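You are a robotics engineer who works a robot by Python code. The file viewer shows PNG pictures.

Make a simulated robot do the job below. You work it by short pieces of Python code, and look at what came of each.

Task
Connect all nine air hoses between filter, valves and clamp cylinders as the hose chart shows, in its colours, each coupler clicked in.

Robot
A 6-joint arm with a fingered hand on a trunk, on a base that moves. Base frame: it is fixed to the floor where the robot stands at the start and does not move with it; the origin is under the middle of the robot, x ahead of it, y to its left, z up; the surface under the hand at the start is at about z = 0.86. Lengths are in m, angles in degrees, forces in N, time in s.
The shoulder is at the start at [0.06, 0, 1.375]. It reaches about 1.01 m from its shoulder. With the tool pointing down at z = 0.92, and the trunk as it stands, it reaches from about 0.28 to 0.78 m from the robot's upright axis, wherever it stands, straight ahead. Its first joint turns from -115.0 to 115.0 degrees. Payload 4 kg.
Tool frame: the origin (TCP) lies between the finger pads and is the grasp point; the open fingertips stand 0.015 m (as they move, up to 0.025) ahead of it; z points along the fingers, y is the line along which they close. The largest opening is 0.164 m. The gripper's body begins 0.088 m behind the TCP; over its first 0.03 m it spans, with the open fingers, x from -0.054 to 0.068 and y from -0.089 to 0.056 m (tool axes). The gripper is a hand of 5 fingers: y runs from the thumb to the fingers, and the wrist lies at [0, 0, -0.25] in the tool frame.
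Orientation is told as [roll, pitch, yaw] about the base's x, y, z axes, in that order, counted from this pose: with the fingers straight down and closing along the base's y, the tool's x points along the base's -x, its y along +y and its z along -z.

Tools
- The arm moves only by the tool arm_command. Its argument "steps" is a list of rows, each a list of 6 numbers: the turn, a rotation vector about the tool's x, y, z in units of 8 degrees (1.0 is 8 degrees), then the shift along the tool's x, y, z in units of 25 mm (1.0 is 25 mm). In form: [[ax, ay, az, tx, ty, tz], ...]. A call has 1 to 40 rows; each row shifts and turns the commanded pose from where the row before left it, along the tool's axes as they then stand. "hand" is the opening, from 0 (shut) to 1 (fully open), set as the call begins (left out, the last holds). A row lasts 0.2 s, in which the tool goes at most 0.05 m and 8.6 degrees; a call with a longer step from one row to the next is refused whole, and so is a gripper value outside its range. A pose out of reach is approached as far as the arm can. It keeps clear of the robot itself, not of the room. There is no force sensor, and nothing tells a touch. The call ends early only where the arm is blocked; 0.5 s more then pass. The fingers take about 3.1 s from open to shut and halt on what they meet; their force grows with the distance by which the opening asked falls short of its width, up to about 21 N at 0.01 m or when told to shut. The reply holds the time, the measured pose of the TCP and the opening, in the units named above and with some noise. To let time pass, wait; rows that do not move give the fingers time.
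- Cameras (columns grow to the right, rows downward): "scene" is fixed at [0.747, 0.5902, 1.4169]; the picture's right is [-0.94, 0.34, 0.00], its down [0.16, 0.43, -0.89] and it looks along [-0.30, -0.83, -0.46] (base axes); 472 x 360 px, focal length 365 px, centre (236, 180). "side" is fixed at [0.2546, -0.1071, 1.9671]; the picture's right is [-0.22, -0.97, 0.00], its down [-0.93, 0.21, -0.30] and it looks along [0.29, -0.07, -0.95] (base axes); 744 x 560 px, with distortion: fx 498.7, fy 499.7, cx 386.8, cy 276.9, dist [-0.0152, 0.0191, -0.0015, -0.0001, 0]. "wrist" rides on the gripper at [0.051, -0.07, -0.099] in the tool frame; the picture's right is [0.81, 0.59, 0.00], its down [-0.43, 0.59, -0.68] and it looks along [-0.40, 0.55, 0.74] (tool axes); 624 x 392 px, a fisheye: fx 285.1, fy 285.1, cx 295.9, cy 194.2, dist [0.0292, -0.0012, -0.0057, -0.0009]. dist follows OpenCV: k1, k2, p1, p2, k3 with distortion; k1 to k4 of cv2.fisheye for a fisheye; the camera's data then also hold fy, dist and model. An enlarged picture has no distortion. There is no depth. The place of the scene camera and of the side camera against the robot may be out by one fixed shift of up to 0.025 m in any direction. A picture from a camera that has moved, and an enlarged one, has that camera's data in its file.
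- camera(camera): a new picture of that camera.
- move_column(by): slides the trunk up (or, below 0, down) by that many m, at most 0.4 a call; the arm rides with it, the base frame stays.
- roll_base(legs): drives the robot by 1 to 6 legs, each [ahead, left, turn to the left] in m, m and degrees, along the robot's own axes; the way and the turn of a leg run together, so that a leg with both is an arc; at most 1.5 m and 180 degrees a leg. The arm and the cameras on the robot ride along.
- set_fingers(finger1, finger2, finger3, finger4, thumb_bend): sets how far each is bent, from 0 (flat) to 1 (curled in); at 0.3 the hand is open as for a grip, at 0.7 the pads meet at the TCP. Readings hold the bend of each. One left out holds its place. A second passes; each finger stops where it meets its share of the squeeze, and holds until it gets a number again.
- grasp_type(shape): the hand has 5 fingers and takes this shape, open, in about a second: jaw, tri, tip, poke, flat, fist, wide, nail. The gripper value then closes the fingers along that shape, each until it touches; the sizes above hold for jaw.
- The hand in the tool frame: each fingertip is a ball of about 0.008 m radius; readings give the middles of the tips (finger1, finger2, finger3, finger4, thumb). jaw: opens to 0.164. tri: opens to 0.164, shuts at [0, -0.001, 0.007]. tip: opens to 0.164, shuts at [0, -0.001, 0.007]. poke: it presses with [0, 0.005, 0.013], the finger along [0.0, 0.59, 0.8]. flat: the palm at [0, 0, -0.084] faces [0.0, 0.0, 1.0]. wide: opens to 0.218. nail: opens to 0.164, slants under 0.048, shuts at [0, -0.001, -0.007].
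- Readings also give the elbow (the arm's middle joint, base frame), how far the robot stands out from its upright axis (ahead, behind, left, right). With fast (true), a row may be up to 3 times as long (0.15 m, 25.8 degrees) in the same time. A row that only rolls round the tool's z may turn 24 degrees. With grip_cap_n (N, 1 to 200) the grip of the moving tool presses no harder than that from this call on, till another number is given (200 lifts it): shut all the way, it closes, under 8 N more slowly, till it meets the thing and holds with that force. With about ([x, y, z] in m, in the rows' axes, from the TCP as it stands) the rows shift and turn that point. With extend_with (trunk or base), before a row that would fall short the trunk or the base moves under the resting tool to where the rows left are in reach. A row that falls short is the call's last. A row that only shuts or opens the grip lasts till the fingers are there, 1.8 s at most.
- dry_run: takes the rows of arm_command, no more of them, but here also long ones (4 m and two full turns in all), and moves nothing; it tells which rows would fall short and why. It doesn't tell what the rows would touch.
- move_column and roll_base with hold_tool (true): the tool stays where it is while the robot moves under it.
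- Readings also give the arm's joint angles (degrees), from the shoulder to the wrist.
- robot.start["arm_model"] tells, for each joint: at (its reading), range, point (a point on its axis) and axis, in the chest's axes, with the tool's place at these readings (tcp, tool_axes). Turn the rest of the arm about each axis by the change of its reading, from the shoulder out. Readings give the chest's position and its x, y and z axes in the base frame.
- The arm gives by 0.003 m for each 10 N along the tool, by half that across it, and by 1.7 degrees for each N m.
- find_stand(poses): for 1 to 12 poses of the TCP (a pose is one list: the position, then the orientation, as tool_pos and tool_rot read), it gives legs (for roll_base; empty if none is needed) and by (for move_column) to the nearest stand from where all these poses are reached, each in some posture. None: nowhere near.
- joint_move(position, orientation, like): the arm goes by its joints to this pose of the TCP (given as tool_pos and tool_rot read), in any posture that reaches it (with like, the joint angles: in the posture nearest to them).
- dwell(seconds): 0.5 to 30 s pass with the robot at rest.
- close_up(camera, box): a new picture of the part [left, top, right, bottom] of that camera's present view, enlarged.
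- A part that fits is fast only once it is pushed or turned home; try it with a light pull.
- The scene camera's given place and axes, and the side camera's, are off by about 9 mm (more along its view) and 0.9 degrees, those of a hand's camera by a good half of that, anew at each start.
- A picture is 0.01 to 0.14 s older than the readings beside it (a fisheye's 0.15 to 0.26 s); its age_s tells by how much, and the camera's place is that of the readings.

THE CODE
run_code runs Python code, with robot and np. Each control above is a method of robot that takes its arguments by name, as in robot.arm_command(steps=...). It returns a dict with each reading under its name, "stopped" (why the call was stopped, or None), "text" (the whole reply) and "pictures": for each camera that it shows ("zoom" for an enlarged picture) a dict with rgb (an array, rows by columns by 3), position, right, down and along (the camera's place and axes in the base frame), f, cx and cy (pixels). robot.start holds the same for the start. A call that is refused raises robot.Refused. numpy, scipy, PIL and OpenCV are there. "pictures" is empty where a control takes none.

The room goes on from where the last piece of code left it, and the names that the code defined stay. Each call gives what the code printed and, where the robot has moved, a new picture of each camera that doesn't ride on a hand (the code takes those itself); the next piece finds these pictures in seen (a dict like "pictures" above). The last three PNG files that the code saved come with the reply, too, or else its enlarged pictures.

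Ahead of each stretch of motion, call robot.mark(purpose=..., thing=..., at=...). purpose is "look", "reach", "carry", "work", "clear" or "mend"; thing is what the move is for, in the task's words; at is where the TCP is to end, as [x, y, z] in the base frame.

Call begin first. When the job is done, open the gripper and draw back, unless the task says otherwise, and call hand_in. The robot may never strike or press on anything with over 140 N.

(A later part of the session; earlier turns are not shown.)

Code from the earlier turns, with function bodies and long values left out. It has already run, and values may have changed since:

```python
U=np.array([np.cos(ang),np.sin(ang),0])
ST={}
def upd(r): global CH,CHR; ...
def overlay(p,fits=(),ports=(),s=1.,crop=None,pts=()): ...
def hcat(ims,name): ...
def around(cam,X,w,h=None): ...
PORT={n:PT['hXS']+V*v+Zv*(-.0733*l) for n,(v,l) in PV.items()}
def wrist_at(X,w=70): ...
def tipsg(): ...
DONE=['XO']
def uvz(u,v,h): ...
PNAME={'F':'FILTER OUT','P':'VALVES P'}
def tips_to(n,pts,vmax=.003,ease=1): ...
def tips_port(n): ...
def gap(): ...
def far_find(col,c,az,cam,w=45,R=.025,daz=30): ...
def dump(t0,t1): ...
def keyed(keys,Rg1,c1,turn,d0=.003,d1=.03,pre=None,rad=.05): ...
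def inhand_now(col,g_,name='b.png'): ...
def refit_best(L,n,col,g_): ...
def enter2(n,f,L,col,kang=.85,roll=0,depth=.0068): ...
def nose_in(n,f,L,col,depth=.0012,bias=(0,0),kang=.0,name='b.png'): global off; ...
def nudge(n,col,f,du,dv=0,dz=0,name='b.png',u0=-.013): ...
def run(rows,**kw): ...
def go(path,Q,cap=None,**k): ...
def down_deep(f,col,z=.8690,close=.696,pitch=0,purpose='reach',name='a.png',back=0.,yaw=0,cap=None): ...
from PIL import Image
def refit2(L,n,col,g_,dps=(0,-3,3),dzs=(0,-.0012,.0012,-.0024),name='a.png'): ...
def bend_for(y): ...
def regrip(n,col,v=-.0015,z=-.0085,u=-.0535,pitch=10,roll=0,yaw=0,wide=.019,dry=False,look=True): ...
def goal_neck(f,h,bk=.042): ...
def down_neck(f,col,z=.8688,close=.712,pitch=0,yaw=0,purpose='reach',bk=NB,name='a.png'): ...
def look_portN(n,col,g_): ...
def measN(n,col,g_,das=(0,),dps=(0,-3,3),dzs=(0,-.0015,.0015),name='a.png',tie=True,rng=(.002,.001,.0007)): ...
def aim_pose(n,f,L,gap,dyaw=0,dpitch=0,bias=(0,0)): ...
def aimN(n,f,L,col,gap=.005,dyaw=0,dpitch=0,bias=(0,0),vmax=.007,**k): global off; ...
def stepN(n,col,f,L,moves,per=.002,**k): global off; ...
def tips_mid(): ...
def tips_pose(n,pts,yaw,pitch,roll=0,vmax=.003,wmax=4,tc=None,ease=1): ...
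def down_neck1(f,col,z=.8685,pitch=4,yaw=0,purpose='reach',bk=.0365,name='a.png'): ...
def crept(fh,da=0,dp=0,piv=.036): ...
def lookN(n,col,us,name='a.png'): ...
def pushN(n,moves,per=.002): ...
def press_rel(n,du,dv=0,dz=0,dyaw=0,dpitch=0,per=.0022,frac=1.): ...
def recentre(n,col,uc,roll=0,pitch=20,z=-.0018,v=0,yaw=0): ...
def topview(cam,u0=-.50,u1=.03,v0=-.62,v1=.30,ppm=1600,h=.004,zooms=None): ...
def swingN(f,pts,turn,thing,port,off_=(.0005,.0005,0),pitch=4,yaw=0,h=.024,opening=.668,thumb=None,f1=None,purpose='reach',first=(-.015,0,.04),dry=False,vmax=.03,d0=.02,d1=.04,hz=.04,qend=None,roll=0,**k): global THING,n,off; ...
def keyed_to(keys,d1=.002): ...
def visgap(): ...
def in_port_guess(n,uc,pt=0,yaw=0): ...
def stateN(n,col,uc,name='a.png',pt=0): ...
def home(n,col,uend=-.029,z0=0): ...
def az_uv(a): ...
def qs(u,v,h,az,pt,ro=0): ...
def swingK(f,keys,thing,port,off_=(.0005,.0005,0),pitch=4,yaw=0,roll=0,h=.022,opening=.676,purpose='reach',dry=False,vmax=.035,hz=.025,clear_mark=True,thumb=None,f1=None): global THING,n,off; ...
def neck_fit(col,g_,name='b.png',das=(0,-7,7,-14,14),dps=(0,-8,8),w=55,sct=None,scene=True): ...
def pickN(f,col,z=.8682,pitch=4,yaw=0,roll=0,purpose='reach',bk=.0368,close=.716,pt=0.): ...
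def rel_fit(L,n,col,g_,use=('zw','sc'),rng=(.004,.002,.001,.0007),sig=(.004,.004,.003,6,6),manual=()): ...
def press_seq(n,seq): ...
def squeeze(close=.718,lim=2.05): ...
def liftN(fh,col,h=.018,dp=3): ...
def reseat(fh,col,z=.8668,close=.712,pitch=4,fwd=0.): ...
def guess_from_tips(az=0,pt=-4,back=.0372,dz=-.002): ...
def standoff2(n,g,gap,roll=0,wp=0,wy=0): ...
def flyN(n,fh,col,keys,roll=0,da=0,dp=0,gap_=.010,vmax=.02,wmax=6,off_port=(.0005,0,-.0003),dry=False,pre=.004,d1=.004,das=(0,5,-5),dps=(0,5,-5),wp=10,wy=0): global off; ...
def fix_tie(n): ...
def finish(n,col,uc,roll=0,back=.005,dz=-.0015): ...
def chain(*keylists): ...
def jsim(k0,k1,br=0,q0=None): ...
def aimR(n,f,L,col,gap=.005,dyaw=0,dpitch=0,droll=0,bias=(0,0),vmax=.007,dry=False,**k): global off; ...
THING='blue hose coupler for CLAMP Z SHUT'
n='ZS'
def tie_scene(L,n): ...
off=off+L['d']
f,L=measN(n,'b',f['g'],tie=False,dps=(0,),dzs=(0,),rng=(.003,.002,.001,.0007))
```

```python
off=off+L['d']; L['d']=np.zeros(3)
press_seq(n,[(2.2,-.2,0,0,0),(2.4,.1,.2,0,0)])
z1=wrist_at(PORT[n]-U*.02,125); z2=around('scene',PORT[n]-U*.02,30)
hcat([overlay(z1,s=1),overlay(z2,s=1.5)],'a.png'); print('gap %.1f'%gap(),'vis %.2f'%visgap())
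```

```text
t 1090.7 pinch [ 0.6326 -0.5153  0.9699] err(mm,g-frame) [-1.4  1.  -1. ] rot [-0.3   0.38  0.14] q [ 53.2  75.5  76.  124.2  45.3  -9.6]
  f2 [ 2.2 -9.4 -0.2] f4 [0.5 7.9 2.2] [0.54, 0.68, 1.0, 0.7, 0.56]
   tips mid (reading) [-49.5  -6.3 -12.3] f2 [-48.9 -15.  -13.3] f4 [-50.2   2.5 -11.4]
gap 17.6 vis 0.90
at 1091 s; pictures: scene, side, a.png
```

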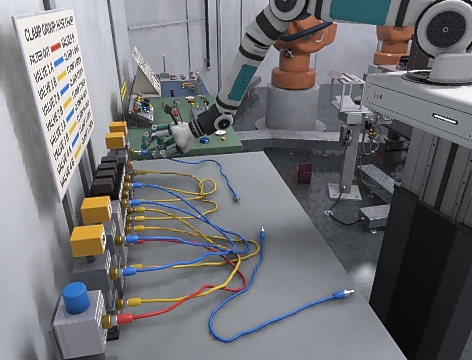

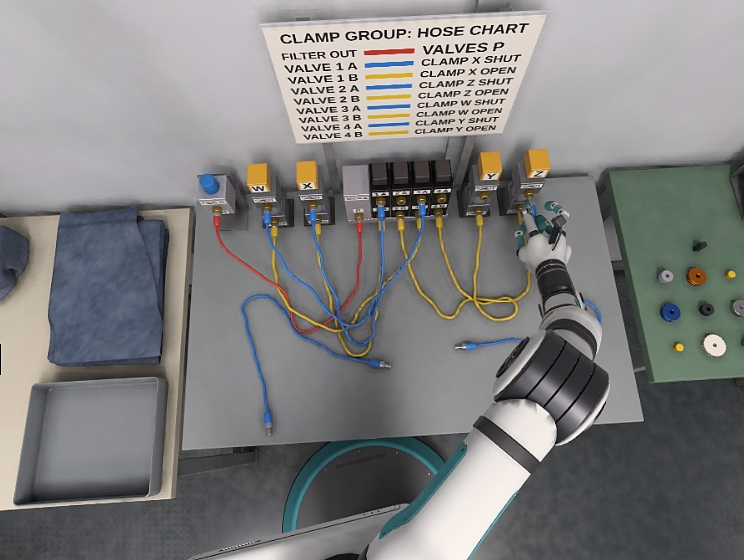

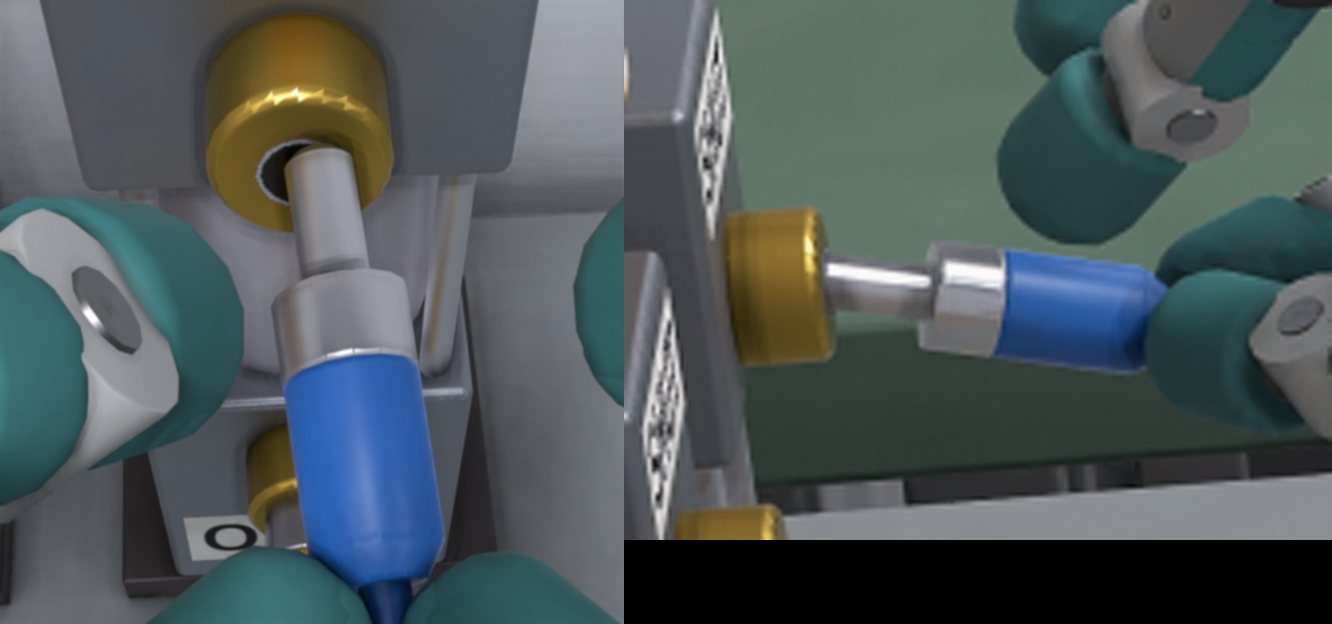

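```python
press_seq(n,[(-3.2,0,0,0,0),(-.3,1.0,.6,0,0)])
print('vis %.2f'%visgap())
f,L=measN(n,'b',f['g'],tie=False,dps=(0,),dzs=(0,),das=(0,-2),rng=(.003,.002,.001,.0007))
```

```text
t 1091.9 pinch [ 0.6317 -0.5146  0.9728] err(mm,g-frame) [1.7 0.7 0.4] rot [-0.43  0.35  0.08] q [ 53.3  75.1  76.7 124.5  45.7 -10. ]
  f2 [  1.9 -10.3   1.1] f4 [1.1 6.8 3.1] [0.54, 0.67, 1.0, 0.7, 0.56]
   tips mid (reading) [-50.8  -6.7  -8.3] f2 [-50.6 -15.3  -9.2] f4 [-51.    1.8  -7.4]
vis 1.39
cam shift [0.1 0.4 0.1] hole (boss [0.6 0.1 0.6]) slide 0.9 | tip u,v,z [-0.3  2.   1.7] yaw 7.9 pitch 16.4 [61, 38] 0.99 | in hand [39.4  6.1 -2.2] 11.0 -0.6
gap 17.2
at 1092 s; pictures: scene, side, a.png
```

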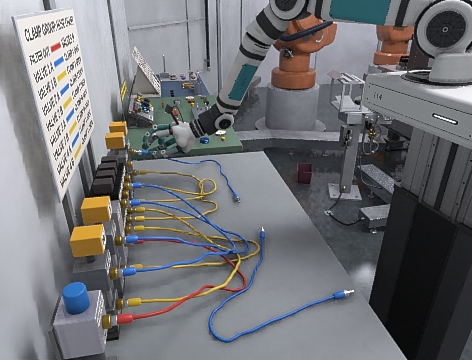

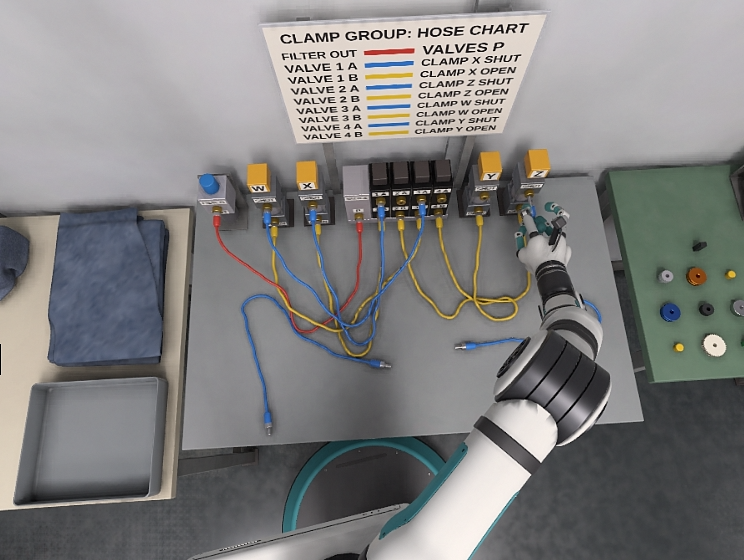

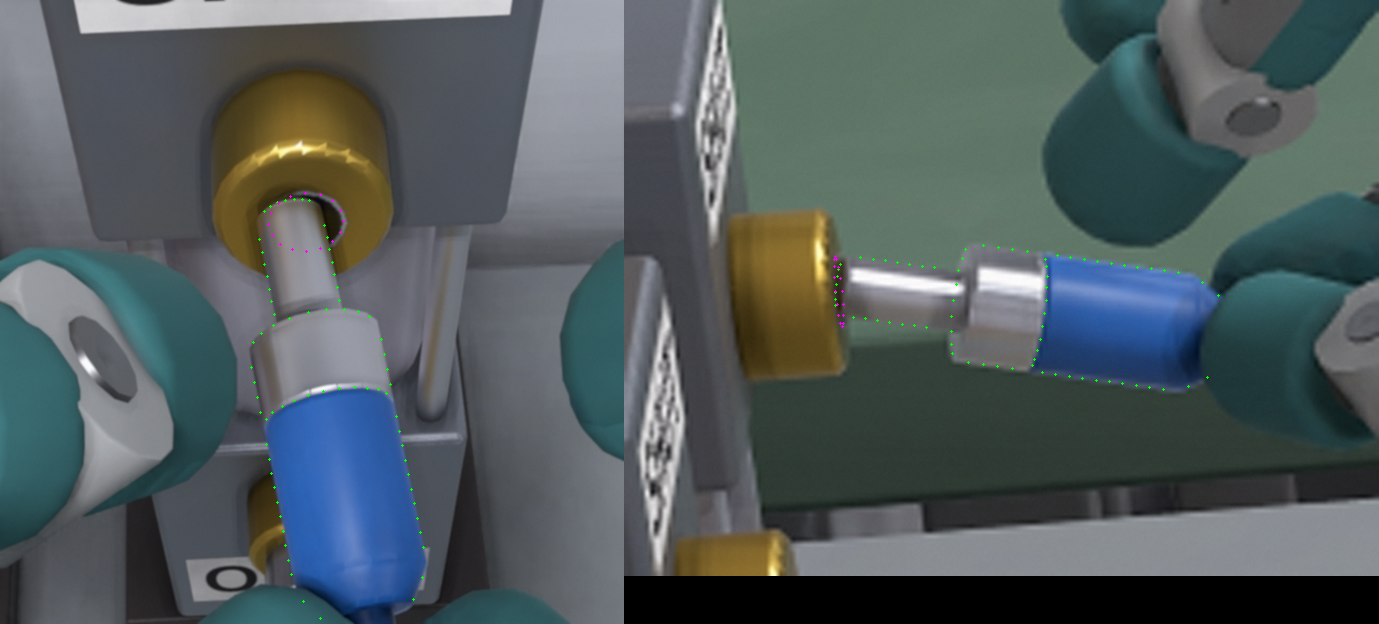

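```python
off=off+L['d']; L['d']=np.zeros(3)
press_seq(n,[(-.7,-.2,-.1,0,0),(-.2,-.6,-.5,0,0),(0,-.5,-.5,0,0),(0,-.3,-.2,0,0)])
print('vis %.2f'%visgap())
f,L=measN(n,'b',f['g'],tie=False,dps=(0,),dzs=(0,),das=(0,),rng=(.003,.002,.001,.0007))
```

```text
t 1093.1 pinch [ 0.6298 -0.5147  0.9712] err(mm,g-frame) [0.7 1.9 0.4] rot [-0.43  0.35  0.08] q [ 53.4  75.3  76.5 124.3  45.7 -10. ]
  f2 [ 1.3 -9.9  0.5] f4 [1.1 6.8 3.1] [0.54, 0.68, 1.0, 0.7, 0.56]
   tips mid (reading) [-52.9  -7.  -10.3] f2 [-52.9 -15.3 -11.6] f4 [-52.8   1.4  -9. ]
vis 1.58
cam shift [0.4 0.2 0.4] boss (boss [0.4 0.2 0.4]) slide 1.1 | tip u,v,z [-0.5  2.6  0.3] yaw 9.6 pitch 16.2 [58, 37] 0.97 | in hand [39.4  7.7 -2.8] 12.7 -0.7
gap 16.9
at 1093 s; pictures: scene, side, a.png
```

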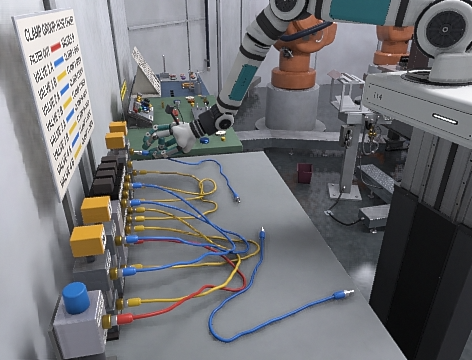

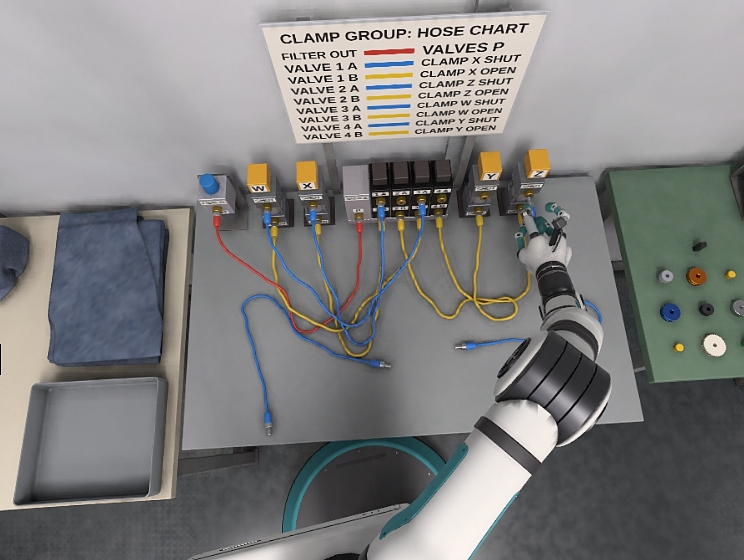

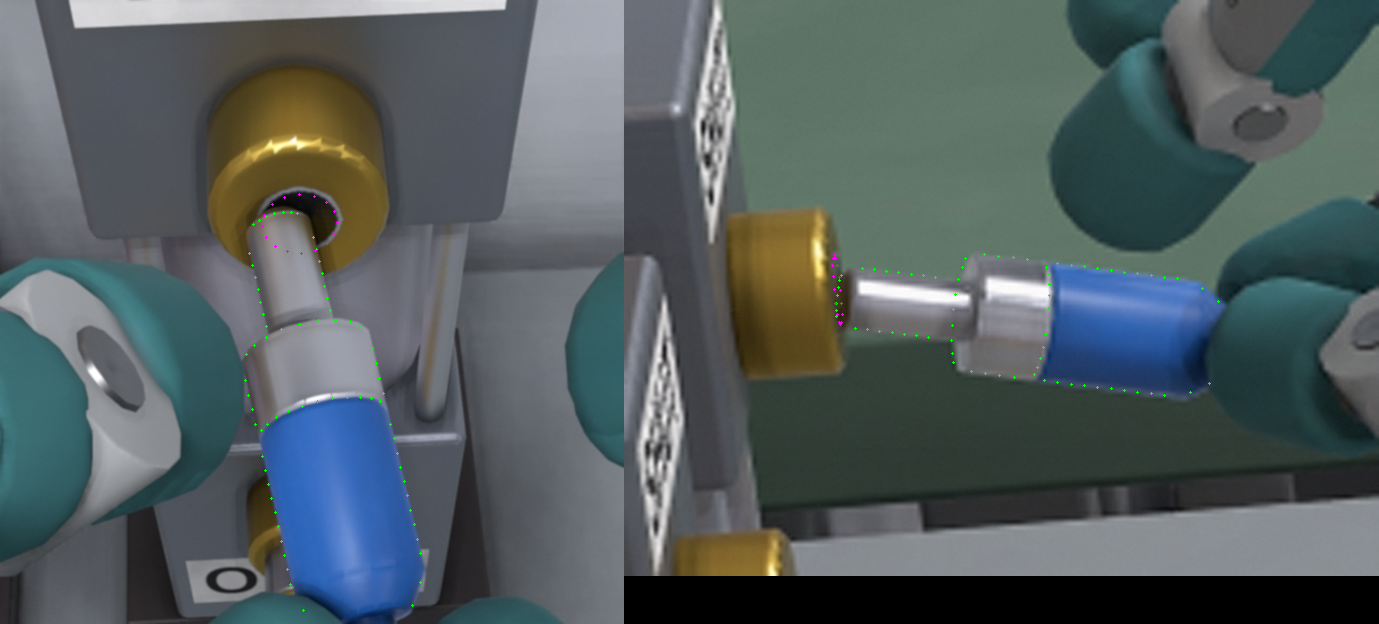

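```python
X=PORT[n]-U*.008
zs=[wrist_at(X,60) for k in range(5)]
print([z.get('age_s') for z in zs])
hcat([Image.fromarray(z['rgb']).resize((280,280)) for z in zs],'a.png'); print('vis %.2f'%visgap())
```

```text
[0.185, 0.185, 0.185, 0.185, 0.185]
vis 1.51
at 1093 s; pictures: a.png
```

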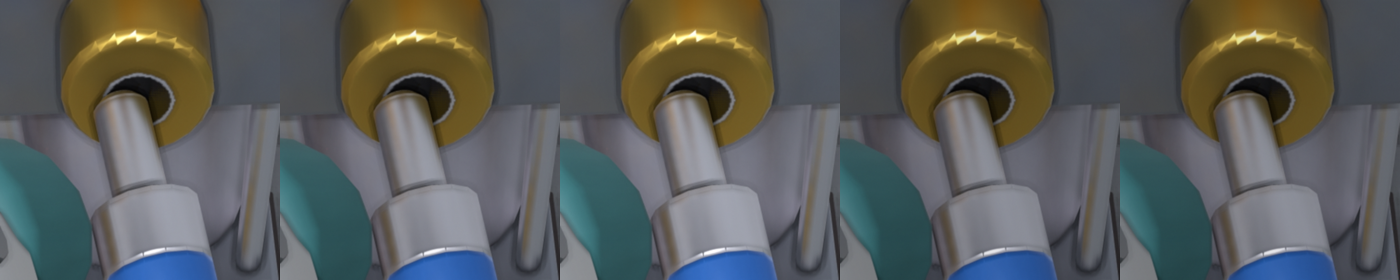

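```python
off=off+L['d']; L['d']=np.zeros(3)
press_seq(n,[(-.3,-.7,0,0,0),(0,-.7,0,0,0),(0,-.5,0,0,0),(0,0,0,0,0)])
print('vis %.2f'%visgap())
f,L=measN(n,'b',f['g'],tie=False,dps=(0,),dzs=(0,),das=(0,),rng=(.003,.002,.001,.0007))
```

```text
t 1094.0 pinch [ 0.6298 -0.5163  0.9711] err(mm,g-frame) [1.1 2.2 0.2] rot [-0.43  0.35  0.08] q [ 53.6  75.4  76.3 124.   45.7  -9.8]
  f2 [  2.6 -10.5  -0.2] f4 [1.1 6.8 3.1] [0.54, 0.68, 1.0, 0.7, 0.56]
   tips mid (reading) [-51.9  -8.9 -10.5] f2 [-51.1 -17.5 -12. ] f4 [-52.6  -0.2  -9.1]
vis 1.47
cam shift [-0.3  0.2 -0.3] hole (boss [0.1 0.2 0.1]) slide 0.4 | tip u,v,z [-1.7  0.2  0.8] yaw 8.9 pitch 16.3 [65, 33] 0.94 | in hand [39.1  7.2 -1.9] 12.0 -0.6
gap 17.6
at 1094 s; pictures: scene, side, a.png
```

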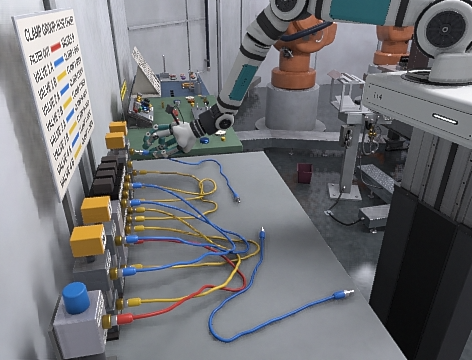

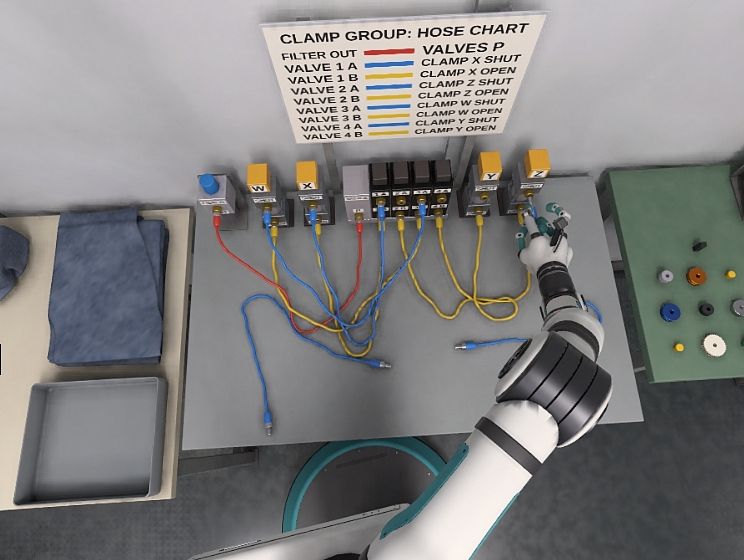

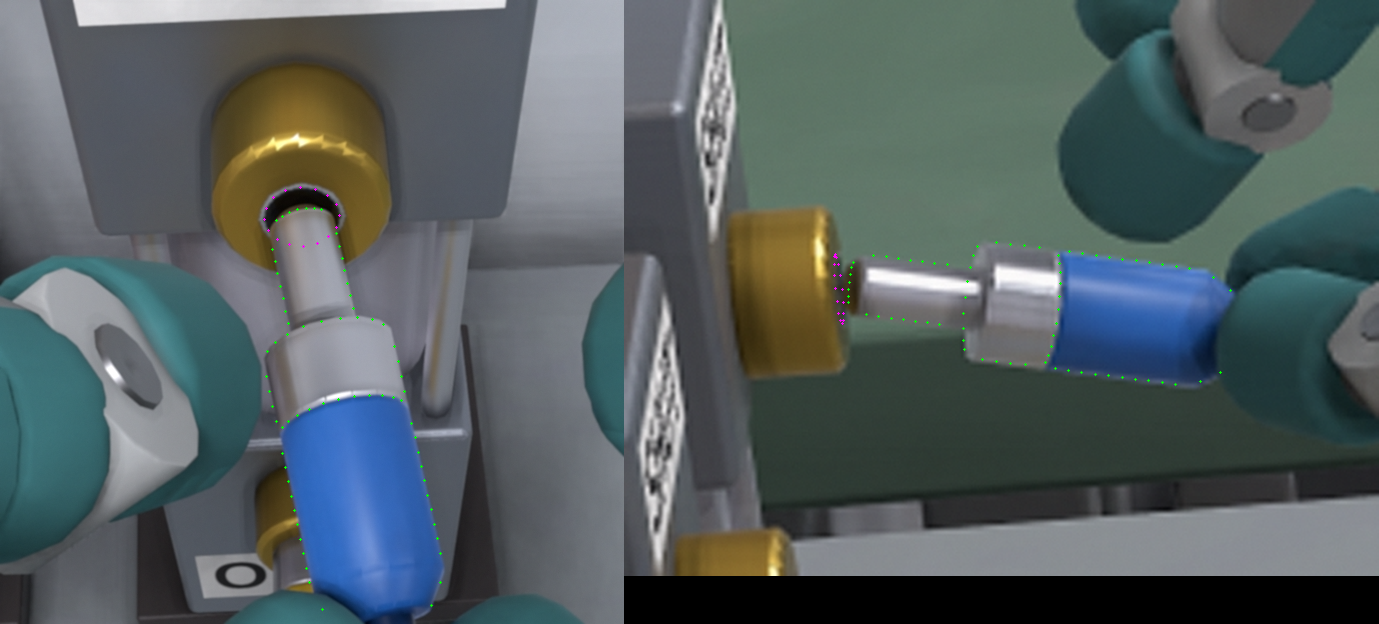

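```python
off=off+L['d']; L['d']=np.zeros(3)
press_seq(n,[(.7,.15,0,0,0),(.9,.2,0,0,0),(.8,.15,0,0,0),(0,0,0,0,0)])
print('vis %.2f'%visgap())
f,L=measN(n,'b',f['g'],tie=False,dps=(0,),dzs=(0,),das=(0,),rng=(.003,.002,.001,.0007))
```

```text
t 1094.9 pinch [ 0.6317 -0.5163  0.9708] err(mm,g-frame) [0.6 2.  0. ] rot [-0.43  0.35  0.08] q [ 53.4  75.5  75.9 124.   45.6  -9.6]
  f2 [  2.6 -10.5  -0.2] f4 [1.1 6.8 3.1] [0.54, 0.68, 1.0, 0.7, 0.56]
   tips mid (reading) [-50.   -8.6 -10.8] f2 [-49.3 -17.2 -12.3] f4 [-50.7   0.1  -9.4]
vis 1.47
cam shift [-0.1 -0.3 -0.1] boss (boss [-0.1 -0.3 -0.1]) slide 0.7 | tip u,v,z [1.  0.6 0.3] yaw 9.2 pitch 16.5 [69, 29] 0.98 | in hand [39.3  7.3 -2.4] 12.3 -0.4
gap 17.6
at 1095 s; pictures: scene, side, a.png
```

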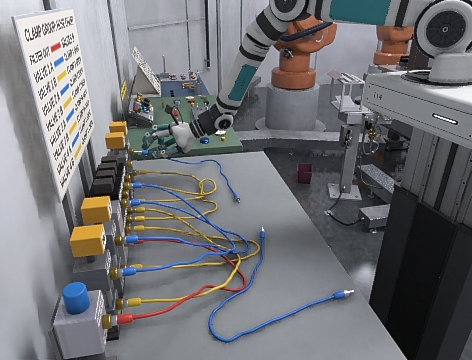

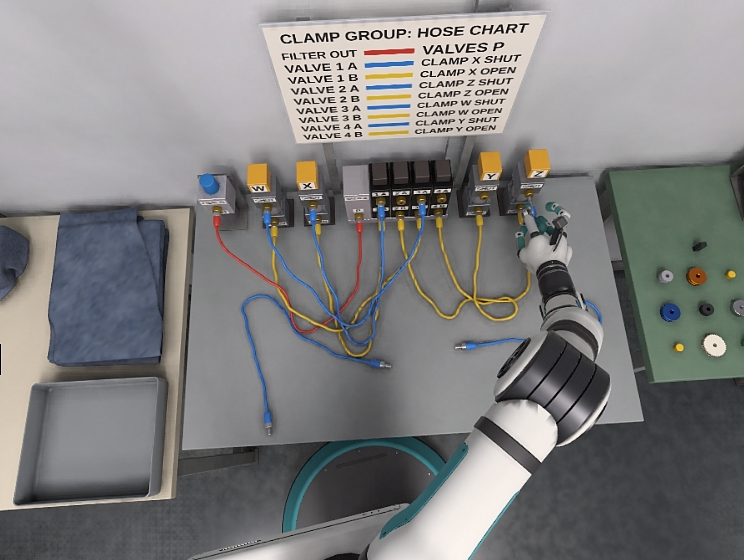

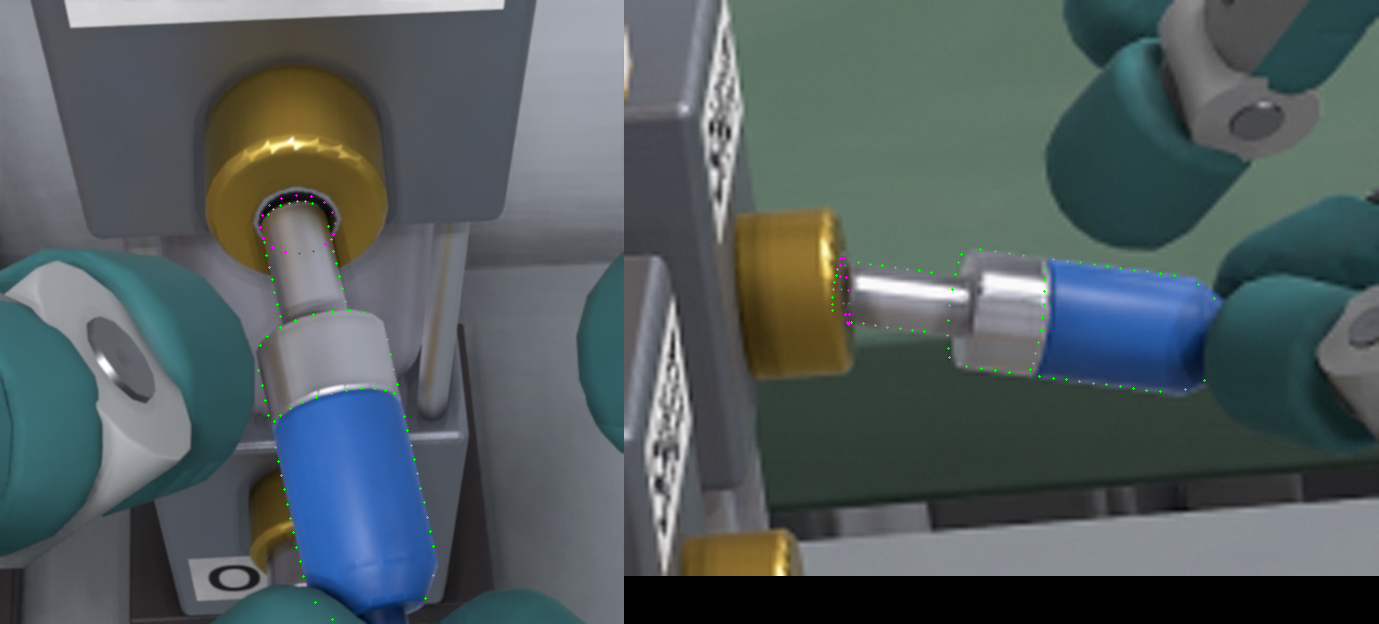

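```python
off=off+L['d']; L['d']=np.zeros(3)
press_seq(n,[(.8,0,0,0,0),(.7,.1,.2,0,0),(0,.8,1.5,0,-1.4),(-.2,1.1,2.0,0,-1.8),(0,1.3,2.3,.3,-2.2),(.3,1.4,2.4,.3,-2.2),(.6,1.4,2.4,.3,-2.2),(1.0,1.3,2.2,.3,-2),(1.2,1.0,1.6,.3,-1.4),(1.2,.4,.8,0,-.6)])
u=lookN(n,'b',(-.007,-.009,-.011,-.005)); print('vis %.2f'%visgap())
```

```text
t 1097.4 pinch [ 0.6365 -0.5078  0.9868] err(mm,g-frame) [-1.2  2.2  0.5] rot [0.02 0.15 0.12] q [ 50.8  68.8  76.6 105.9  30.9   8.4]
  f2 [ 1.  -9.4 -0.9] f4 [-0.1  7.4  1.7] [0.54, 0.68, 1.0, 0.7, 0.56]
   tips mid (reading) [-47.5   1.5   3.7] f2 [-47.1  -6.9   2.4] f4 [-47.8   9.9   5. ]
   collar u -11.2 pitch 0.6 [26] give [-1.2  2.3  0.5]
gap 17.1
vis 1.09
at 1097 s; pictures: scene, side, a.png
```

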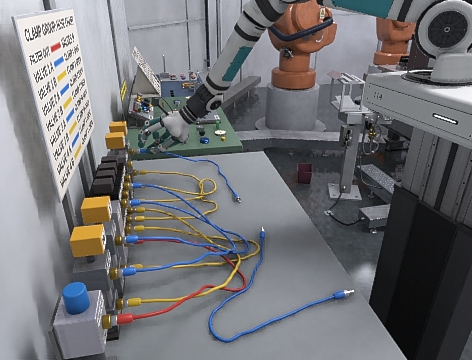

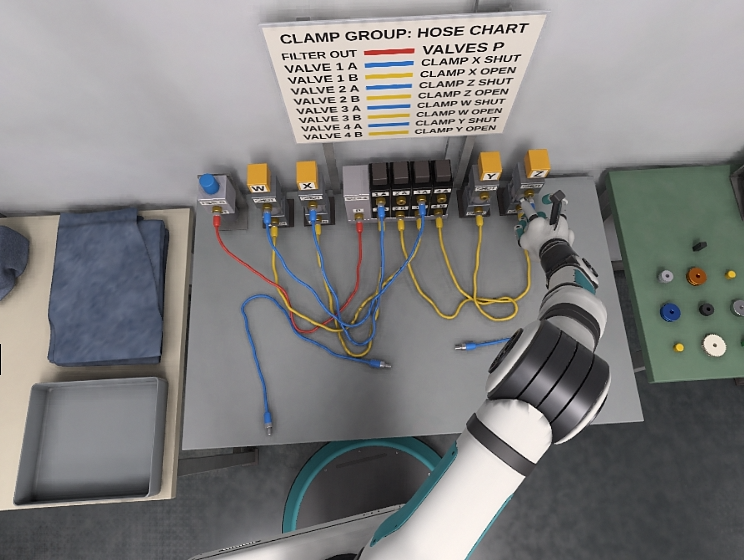

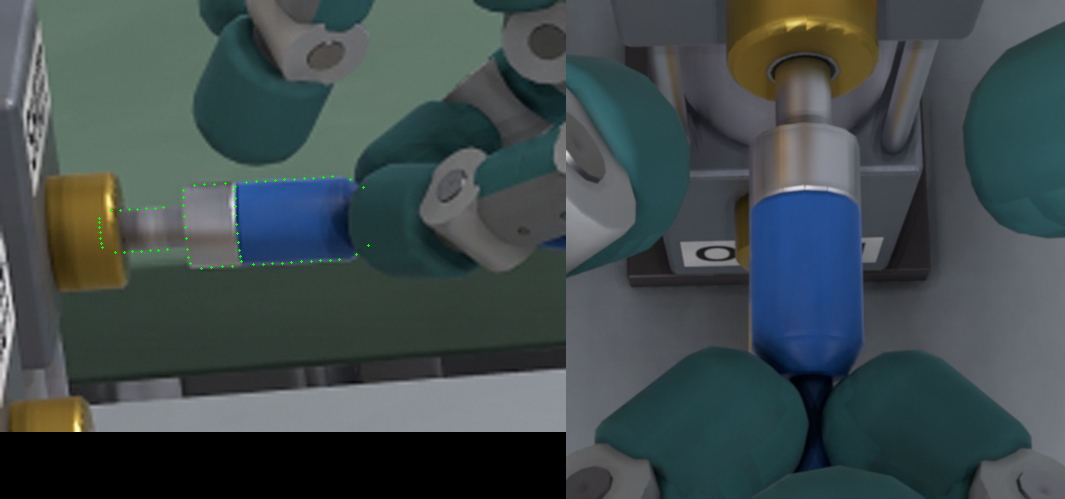

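```python
press_seq(n,[(2,-.3,0,0,0),(2,-.3,0,0,0),(1.8,0,0,0,0)])
u=lookN(n,'b',(-.007,-.009,-.011,-.005)); print('vis %.2f'%visgap())
```

```text
t 1098.2 pinch [ 0.6407 -0.5103  0.9868] err(mm,g-frame) [-2.5  1.1  0.6] rot [0.02 0.15 0.02] q [ 50.5  69.2  75.6 105.2  30.5   9.6]
  f2 [ 1.  -9.4 -0.9] f4 [-0.1  7.4  1.7] [0.54, 0.68, 1.0, 0.7, 0.56]
   tips mid (reading) [-43.   -0.2   3.7] f2 [-42.6  -8.6   2.4] f4 [-43.3   8.3   5. ]
   collar u -6.8 pitch 0.6 [31] give [-2.5  1.2  0.5]
gap 17.1
vis 1.21
at 1098 s; pictures: scene, side, a.png
```

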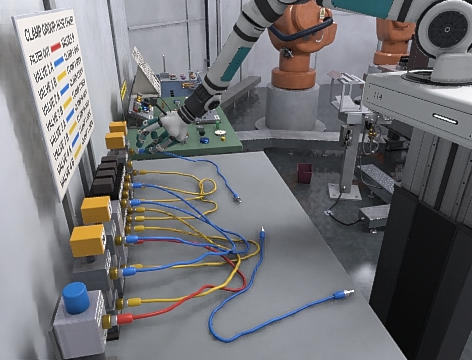

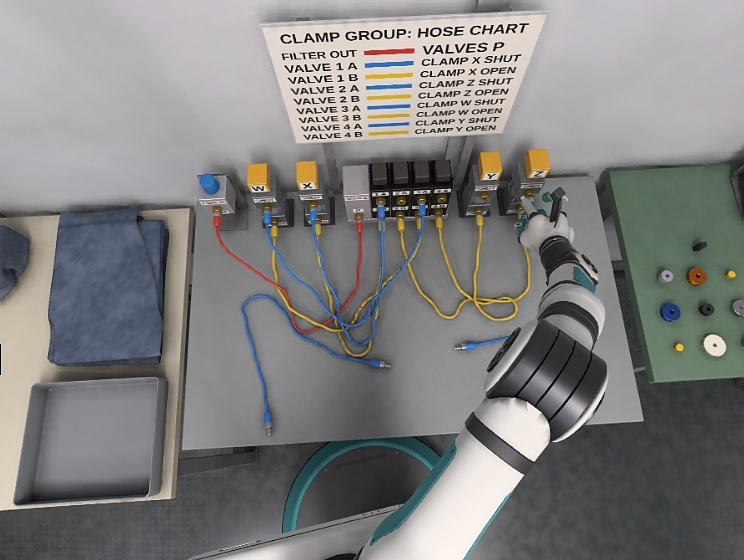

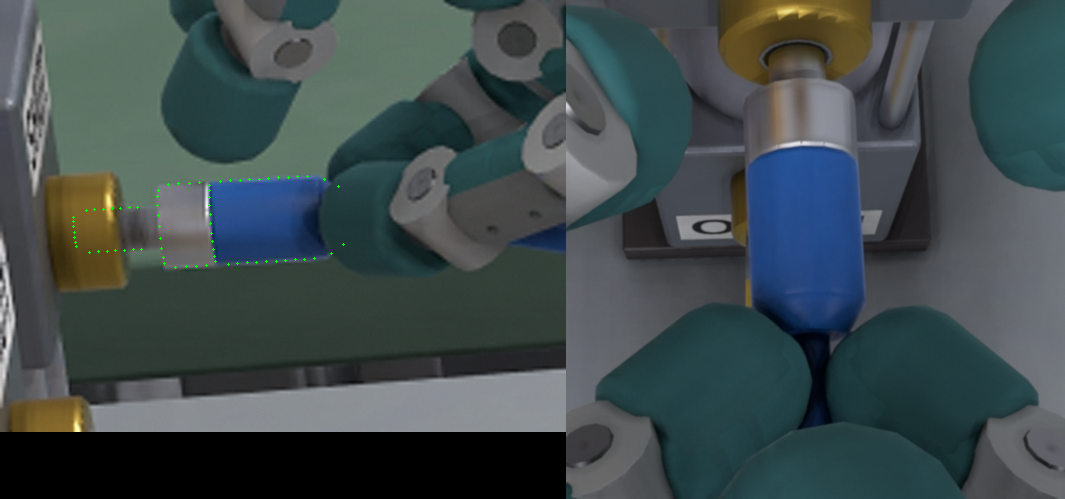

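```python
uc=u
m=recentre(n,'b',uc,z=-.003,v=-.0008); u=lookN(n,'b',(uc,uc-.002,uc+.002,uc-.004),'c.png')
if abs(u-uc)<.0015 and abs(m[1])<.0025 and -.0045<m[2]<.0005 and 18<gap()<21.5: print(home(n,'b',uend=-.0275,z0=-.0008))
else: print('CHECK')
```

```text
t 1100.3 pinch [ 0.6373 -0.5118  0.9804] err(mm,g-frame) [1.1 1.4 0.3] rot [-0.25  0.14  0.26] q [ 54.   76.3  74.6 121.2  49.4  -9.6]
  f2 [ -0.5 -15.3  -0.3] f4 [-0.9 15.2  1. ] [0.54, 0.66, 1.0, 0.66, 0.56]
   tips mid (reading) [-47.2  -1.2  -3.1] f2 [-46.8 -16.5  -3.5] f4 [-47.6  14.   -2.6]
  f2 [ 1.1 -9.2  2. ] f4 [ 1.3 10.2  1.1] [0.54, 0.69, 1.0, 0.69, 0.56]
   tips mid (reading) [-45.9   0.5  -1.1] f2 [-46.1  -9.2  -0.6] f4 [-45.7  10.2  -1.5]
   collar u -6.7 pitch 1.2 [29] give [0.8 2.7 0.8]
gap 19.4
t 1103.1 pinch [ 0.6482 -0.5134  0.9828] err(mm,g-frame) [-6.6  0.8  1.9] rot [ 0.08  0.51 -0.03] q [ 53.   77.   72.3 121.   47.8  -7.7]
  f2 [ 1.9 -9.9  0.1] f4 [ 2.7 10.1  2.2] [0.54, 0.68, 1.0, 0.68, 0.56]
   tips mid (reading) [-33.7  -1.    1.1] f2 [-33.7 -11.   -0. ] f4 [-33.7   9.1   2.3]
   collar u -1.9 pitch -1.7 [29] give [-6.9  0.8 -0.4]
gap 20.2
ZS sleeve front -10.88 boss front -0.18 -> 10.70 [10.7 10.7]
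False
at 1103 s; pictures: scene, side, c.png, b.png
```

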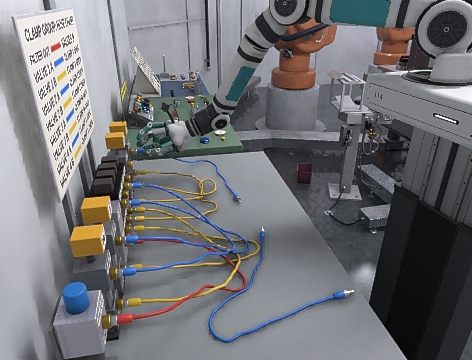

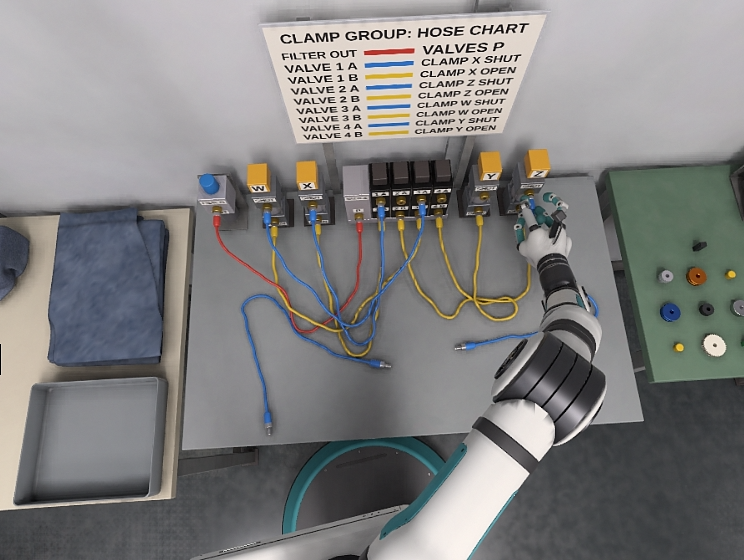

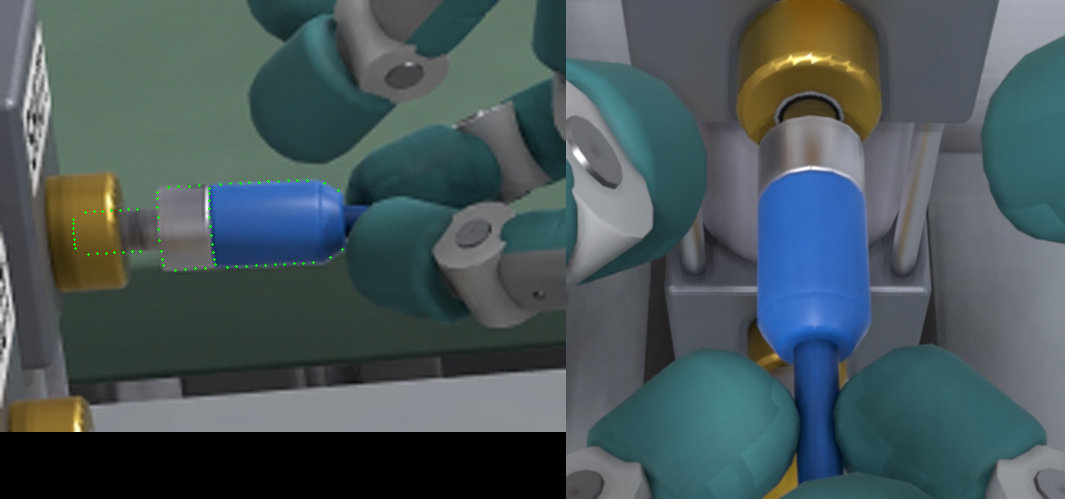

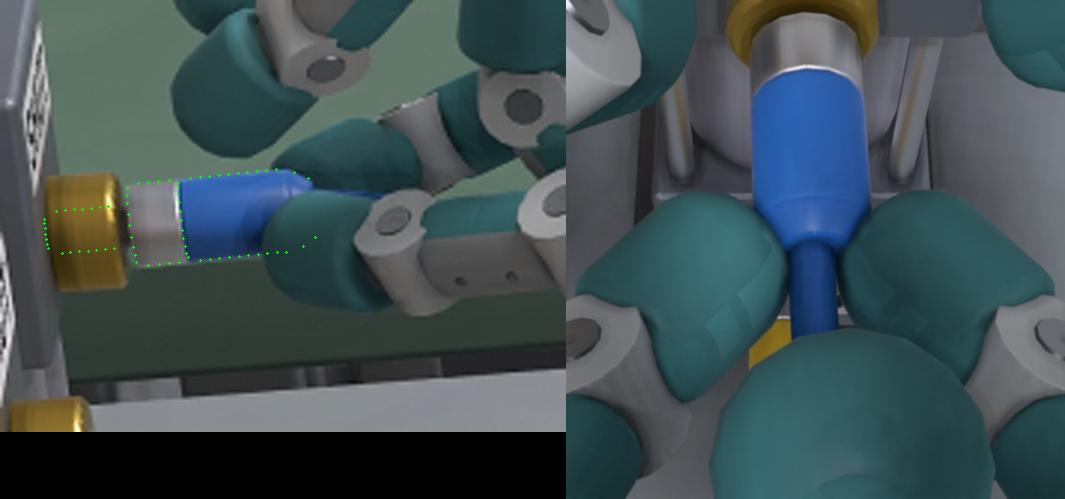

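```python
robot.mark(purpose='mend',thing=THING+', pressed home at '+PNAME[n],at=[float(x) for x in ST['cp']])
tips_to(n,[(-.0385,0,.0008)],vmax=.005); 
upd(robot.set_fingers(finger2=.67,finger4=.67))
tips_to(n,[(-.0415,-.0005,.0006)],vmax=.004)
upd(robot.set_fingers(finger2=.708,finger4=.708)); tipsg(); m=tips_port(n)
u=lookN(n,'b',(-.002,-.004,-.006),'c.png')
```

```text
t 1104.2 pinch [ 0.6467 -0.5115  0.9853] err(mm,g-frame) [2.7 2.5 0.9] rot [-0.02 -0.05  0.14] q [ 53.3  76.2  73.6 121.4  48.8  -8.8]
  f2 [  0.2 -11.4  -1.4] f4 [-0.6  9.8 -0.8] [0.54, 0.67, 1.0, 0.68, 0.56]
t 1105.8 pinch [ 0.6416 -0.5119  0.9838] err(mm,g-frame) [0.5 1.8 0.3] rot [-0.06  0.03  0.09] q [ 53.6  76.1  74.2 121.4  49.1  -9.1]
  f2 [  0.3 -13.9   0.1] f4 [ 0.8 13.2  0.6] [0.54, 0.67, 1.0, 0.67, 0.56]
  f2 [ 1.7 -9.1  1.3] f4 [0.1 9.7 1.1] [0.54, 0.68, 1.0, 0.69, 0.56]
   tips mid (reading) [-42.6   0.7   2.4] f2 [-41.9  -8.7   2.8] f4 [-43.4  10.1   2. ]
   collar u -1.4 pitch 0.6 [32] give [-0.5  2.7  1.1]
gap 19.0
at 1107 s; pictures: scene, side, c.png
```

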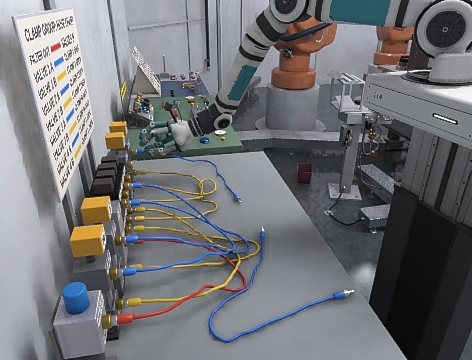

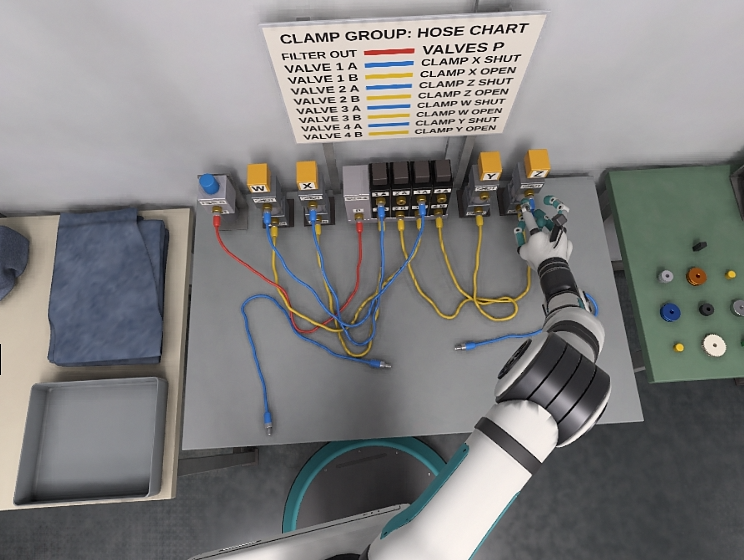

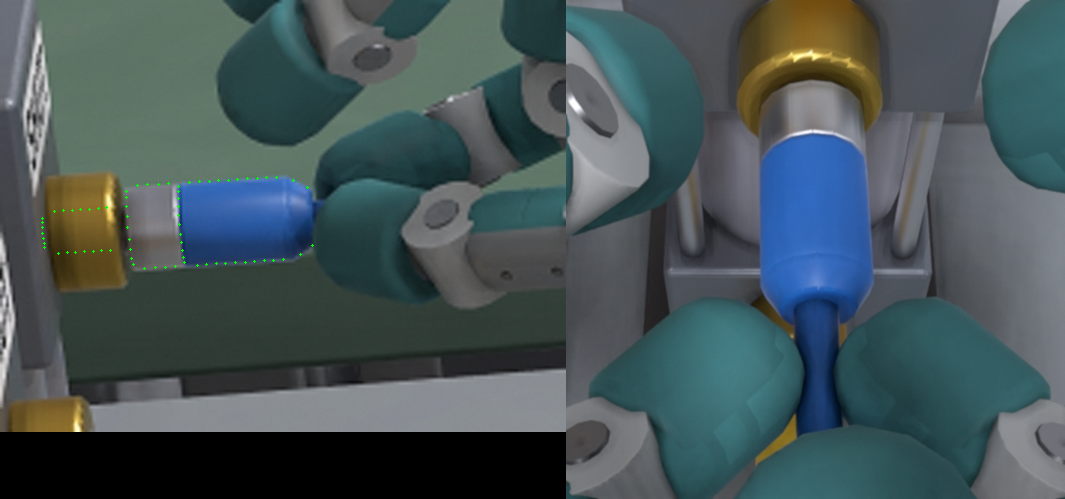

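```python
print(home(n,'b',uend=-.0275,z0=.0006))
```

```text
t 1108.2 pinch [ 0.6474 -0.5119  0.9843] err(mm,g-frame) [-7.6  2.2  2.4] rot [-0.01  0.49 -0.  ] q [ 53.   76.6  72.8 121.   47.8  -7.8]
  f2 [ 1.9 -8.   0.7] f4 [0.5 9.  1.3] [0.54, 0.69, 1.0, 0.69, 0.56]
   tips mid (reading) [-35.7   0.9   2.1] f2 [-34.9  -7.6   2. ] f4 [-36.4   9.3   2.2]
   collar u -0.3 pitch 0.3 [30] give [-7.9  2.2 -0.3]
gap 17.0
ZS sleeve front -9.05 boss front -0.09 -> 8.96 [8.96 8.97]
t 1110.0 pinch [ 0.6402 -0.51    0.9829] err(mm,g-frame) [ 1.6  2.9 -0.4] rot [-0.06  0.03  0.09] q [ 53.8  75.9  74.8 121.5  49.4  -9.5]
  f2 [ 1.5 -9.6  0.6] f4 [2.9 9.2 1.4] [0.54, 0.68, 1.0, 0.68, 0.56]
   tips mid (reading) [-42.1   0.9   1.1] f2 [-42.6  -8.5   0.5] f4 [-41.6  10.3   1.7]
   collar u -0.1 pitch 0.8 [32] give [1.7 2.9 0.1]
ZS sleeve front -9.02 boss front -0.07 -> 8.94 [8.94]
SEATED 8.94135001281807
True
at 1110 s; pictures: scene, side, b.png, a.png
```

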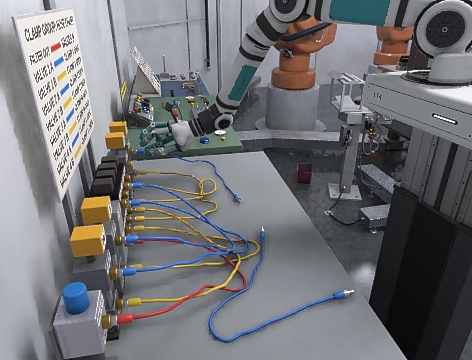

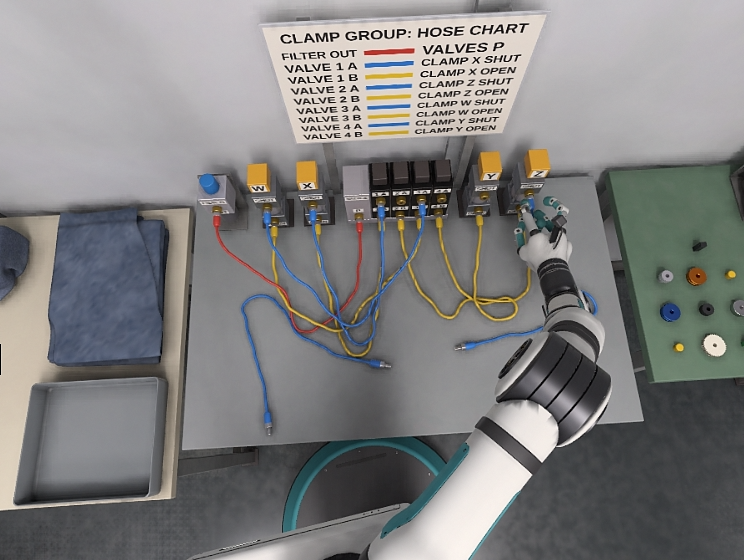

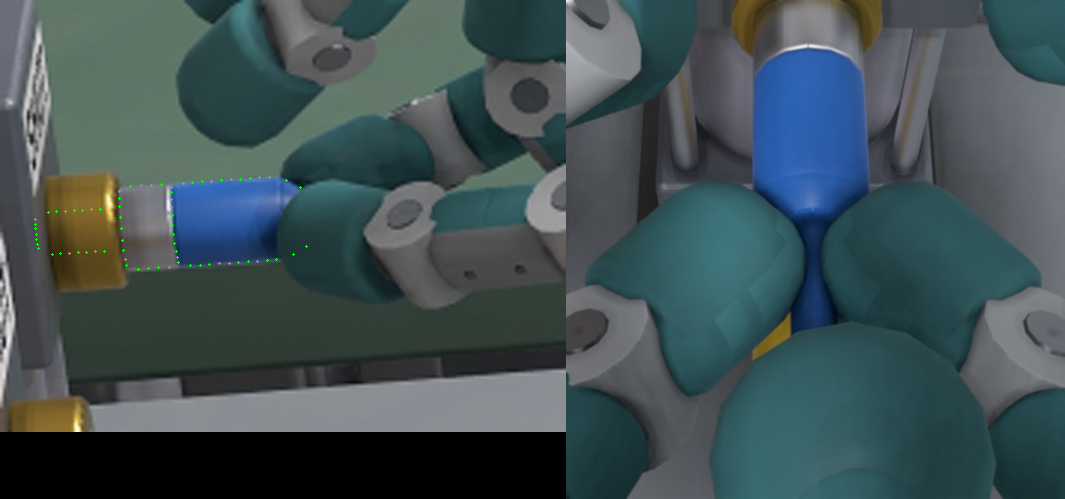

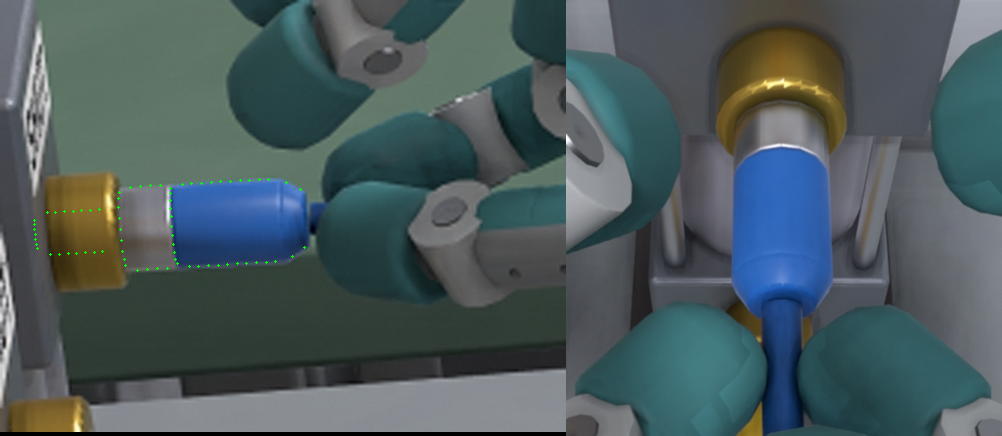

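```python
DONE.append('ZS')
f,im=far_find('b',uvz(-.306,-.315,.0073),92,'side'); im.save('c.png'); print(f['c'],f['az'])
keys=[(-.06,-.479,.168,-6,15),(-.19,-.45,.16,30,5),(-.28,-.375,.09,76,1)]
swingK(f,keys,'blue hose coupler for VALVE 2 A','2A',opening=.674,dry=True)
```

```text
b collar uv [-0.3068 -0.3119] az 89.9 [59] 0.98
[ 0.4085 -0.3023  0.8683] 89.9460070131583
q min [ 54.  65.  50.  25.  47. -16.] max [ 65.  90.  83. 121.  87.   7.] end [ 57.  90.  50.  25.  87. -16.] ok False
max u (mm) [ -24.  -36.  -67. -100. -133. -163. -188. -207. -219. -227. -218.] worst -24
min h (mm) [108. 144. 156. 153. 150. 138. 119. 100.  77.  49.  12.] worst 12
nose pitch [20, 16, 12, 9, 6, 4, 3, 1, 1, 3, 4]
rows 17
at 1110 s; pictures: c.png
```

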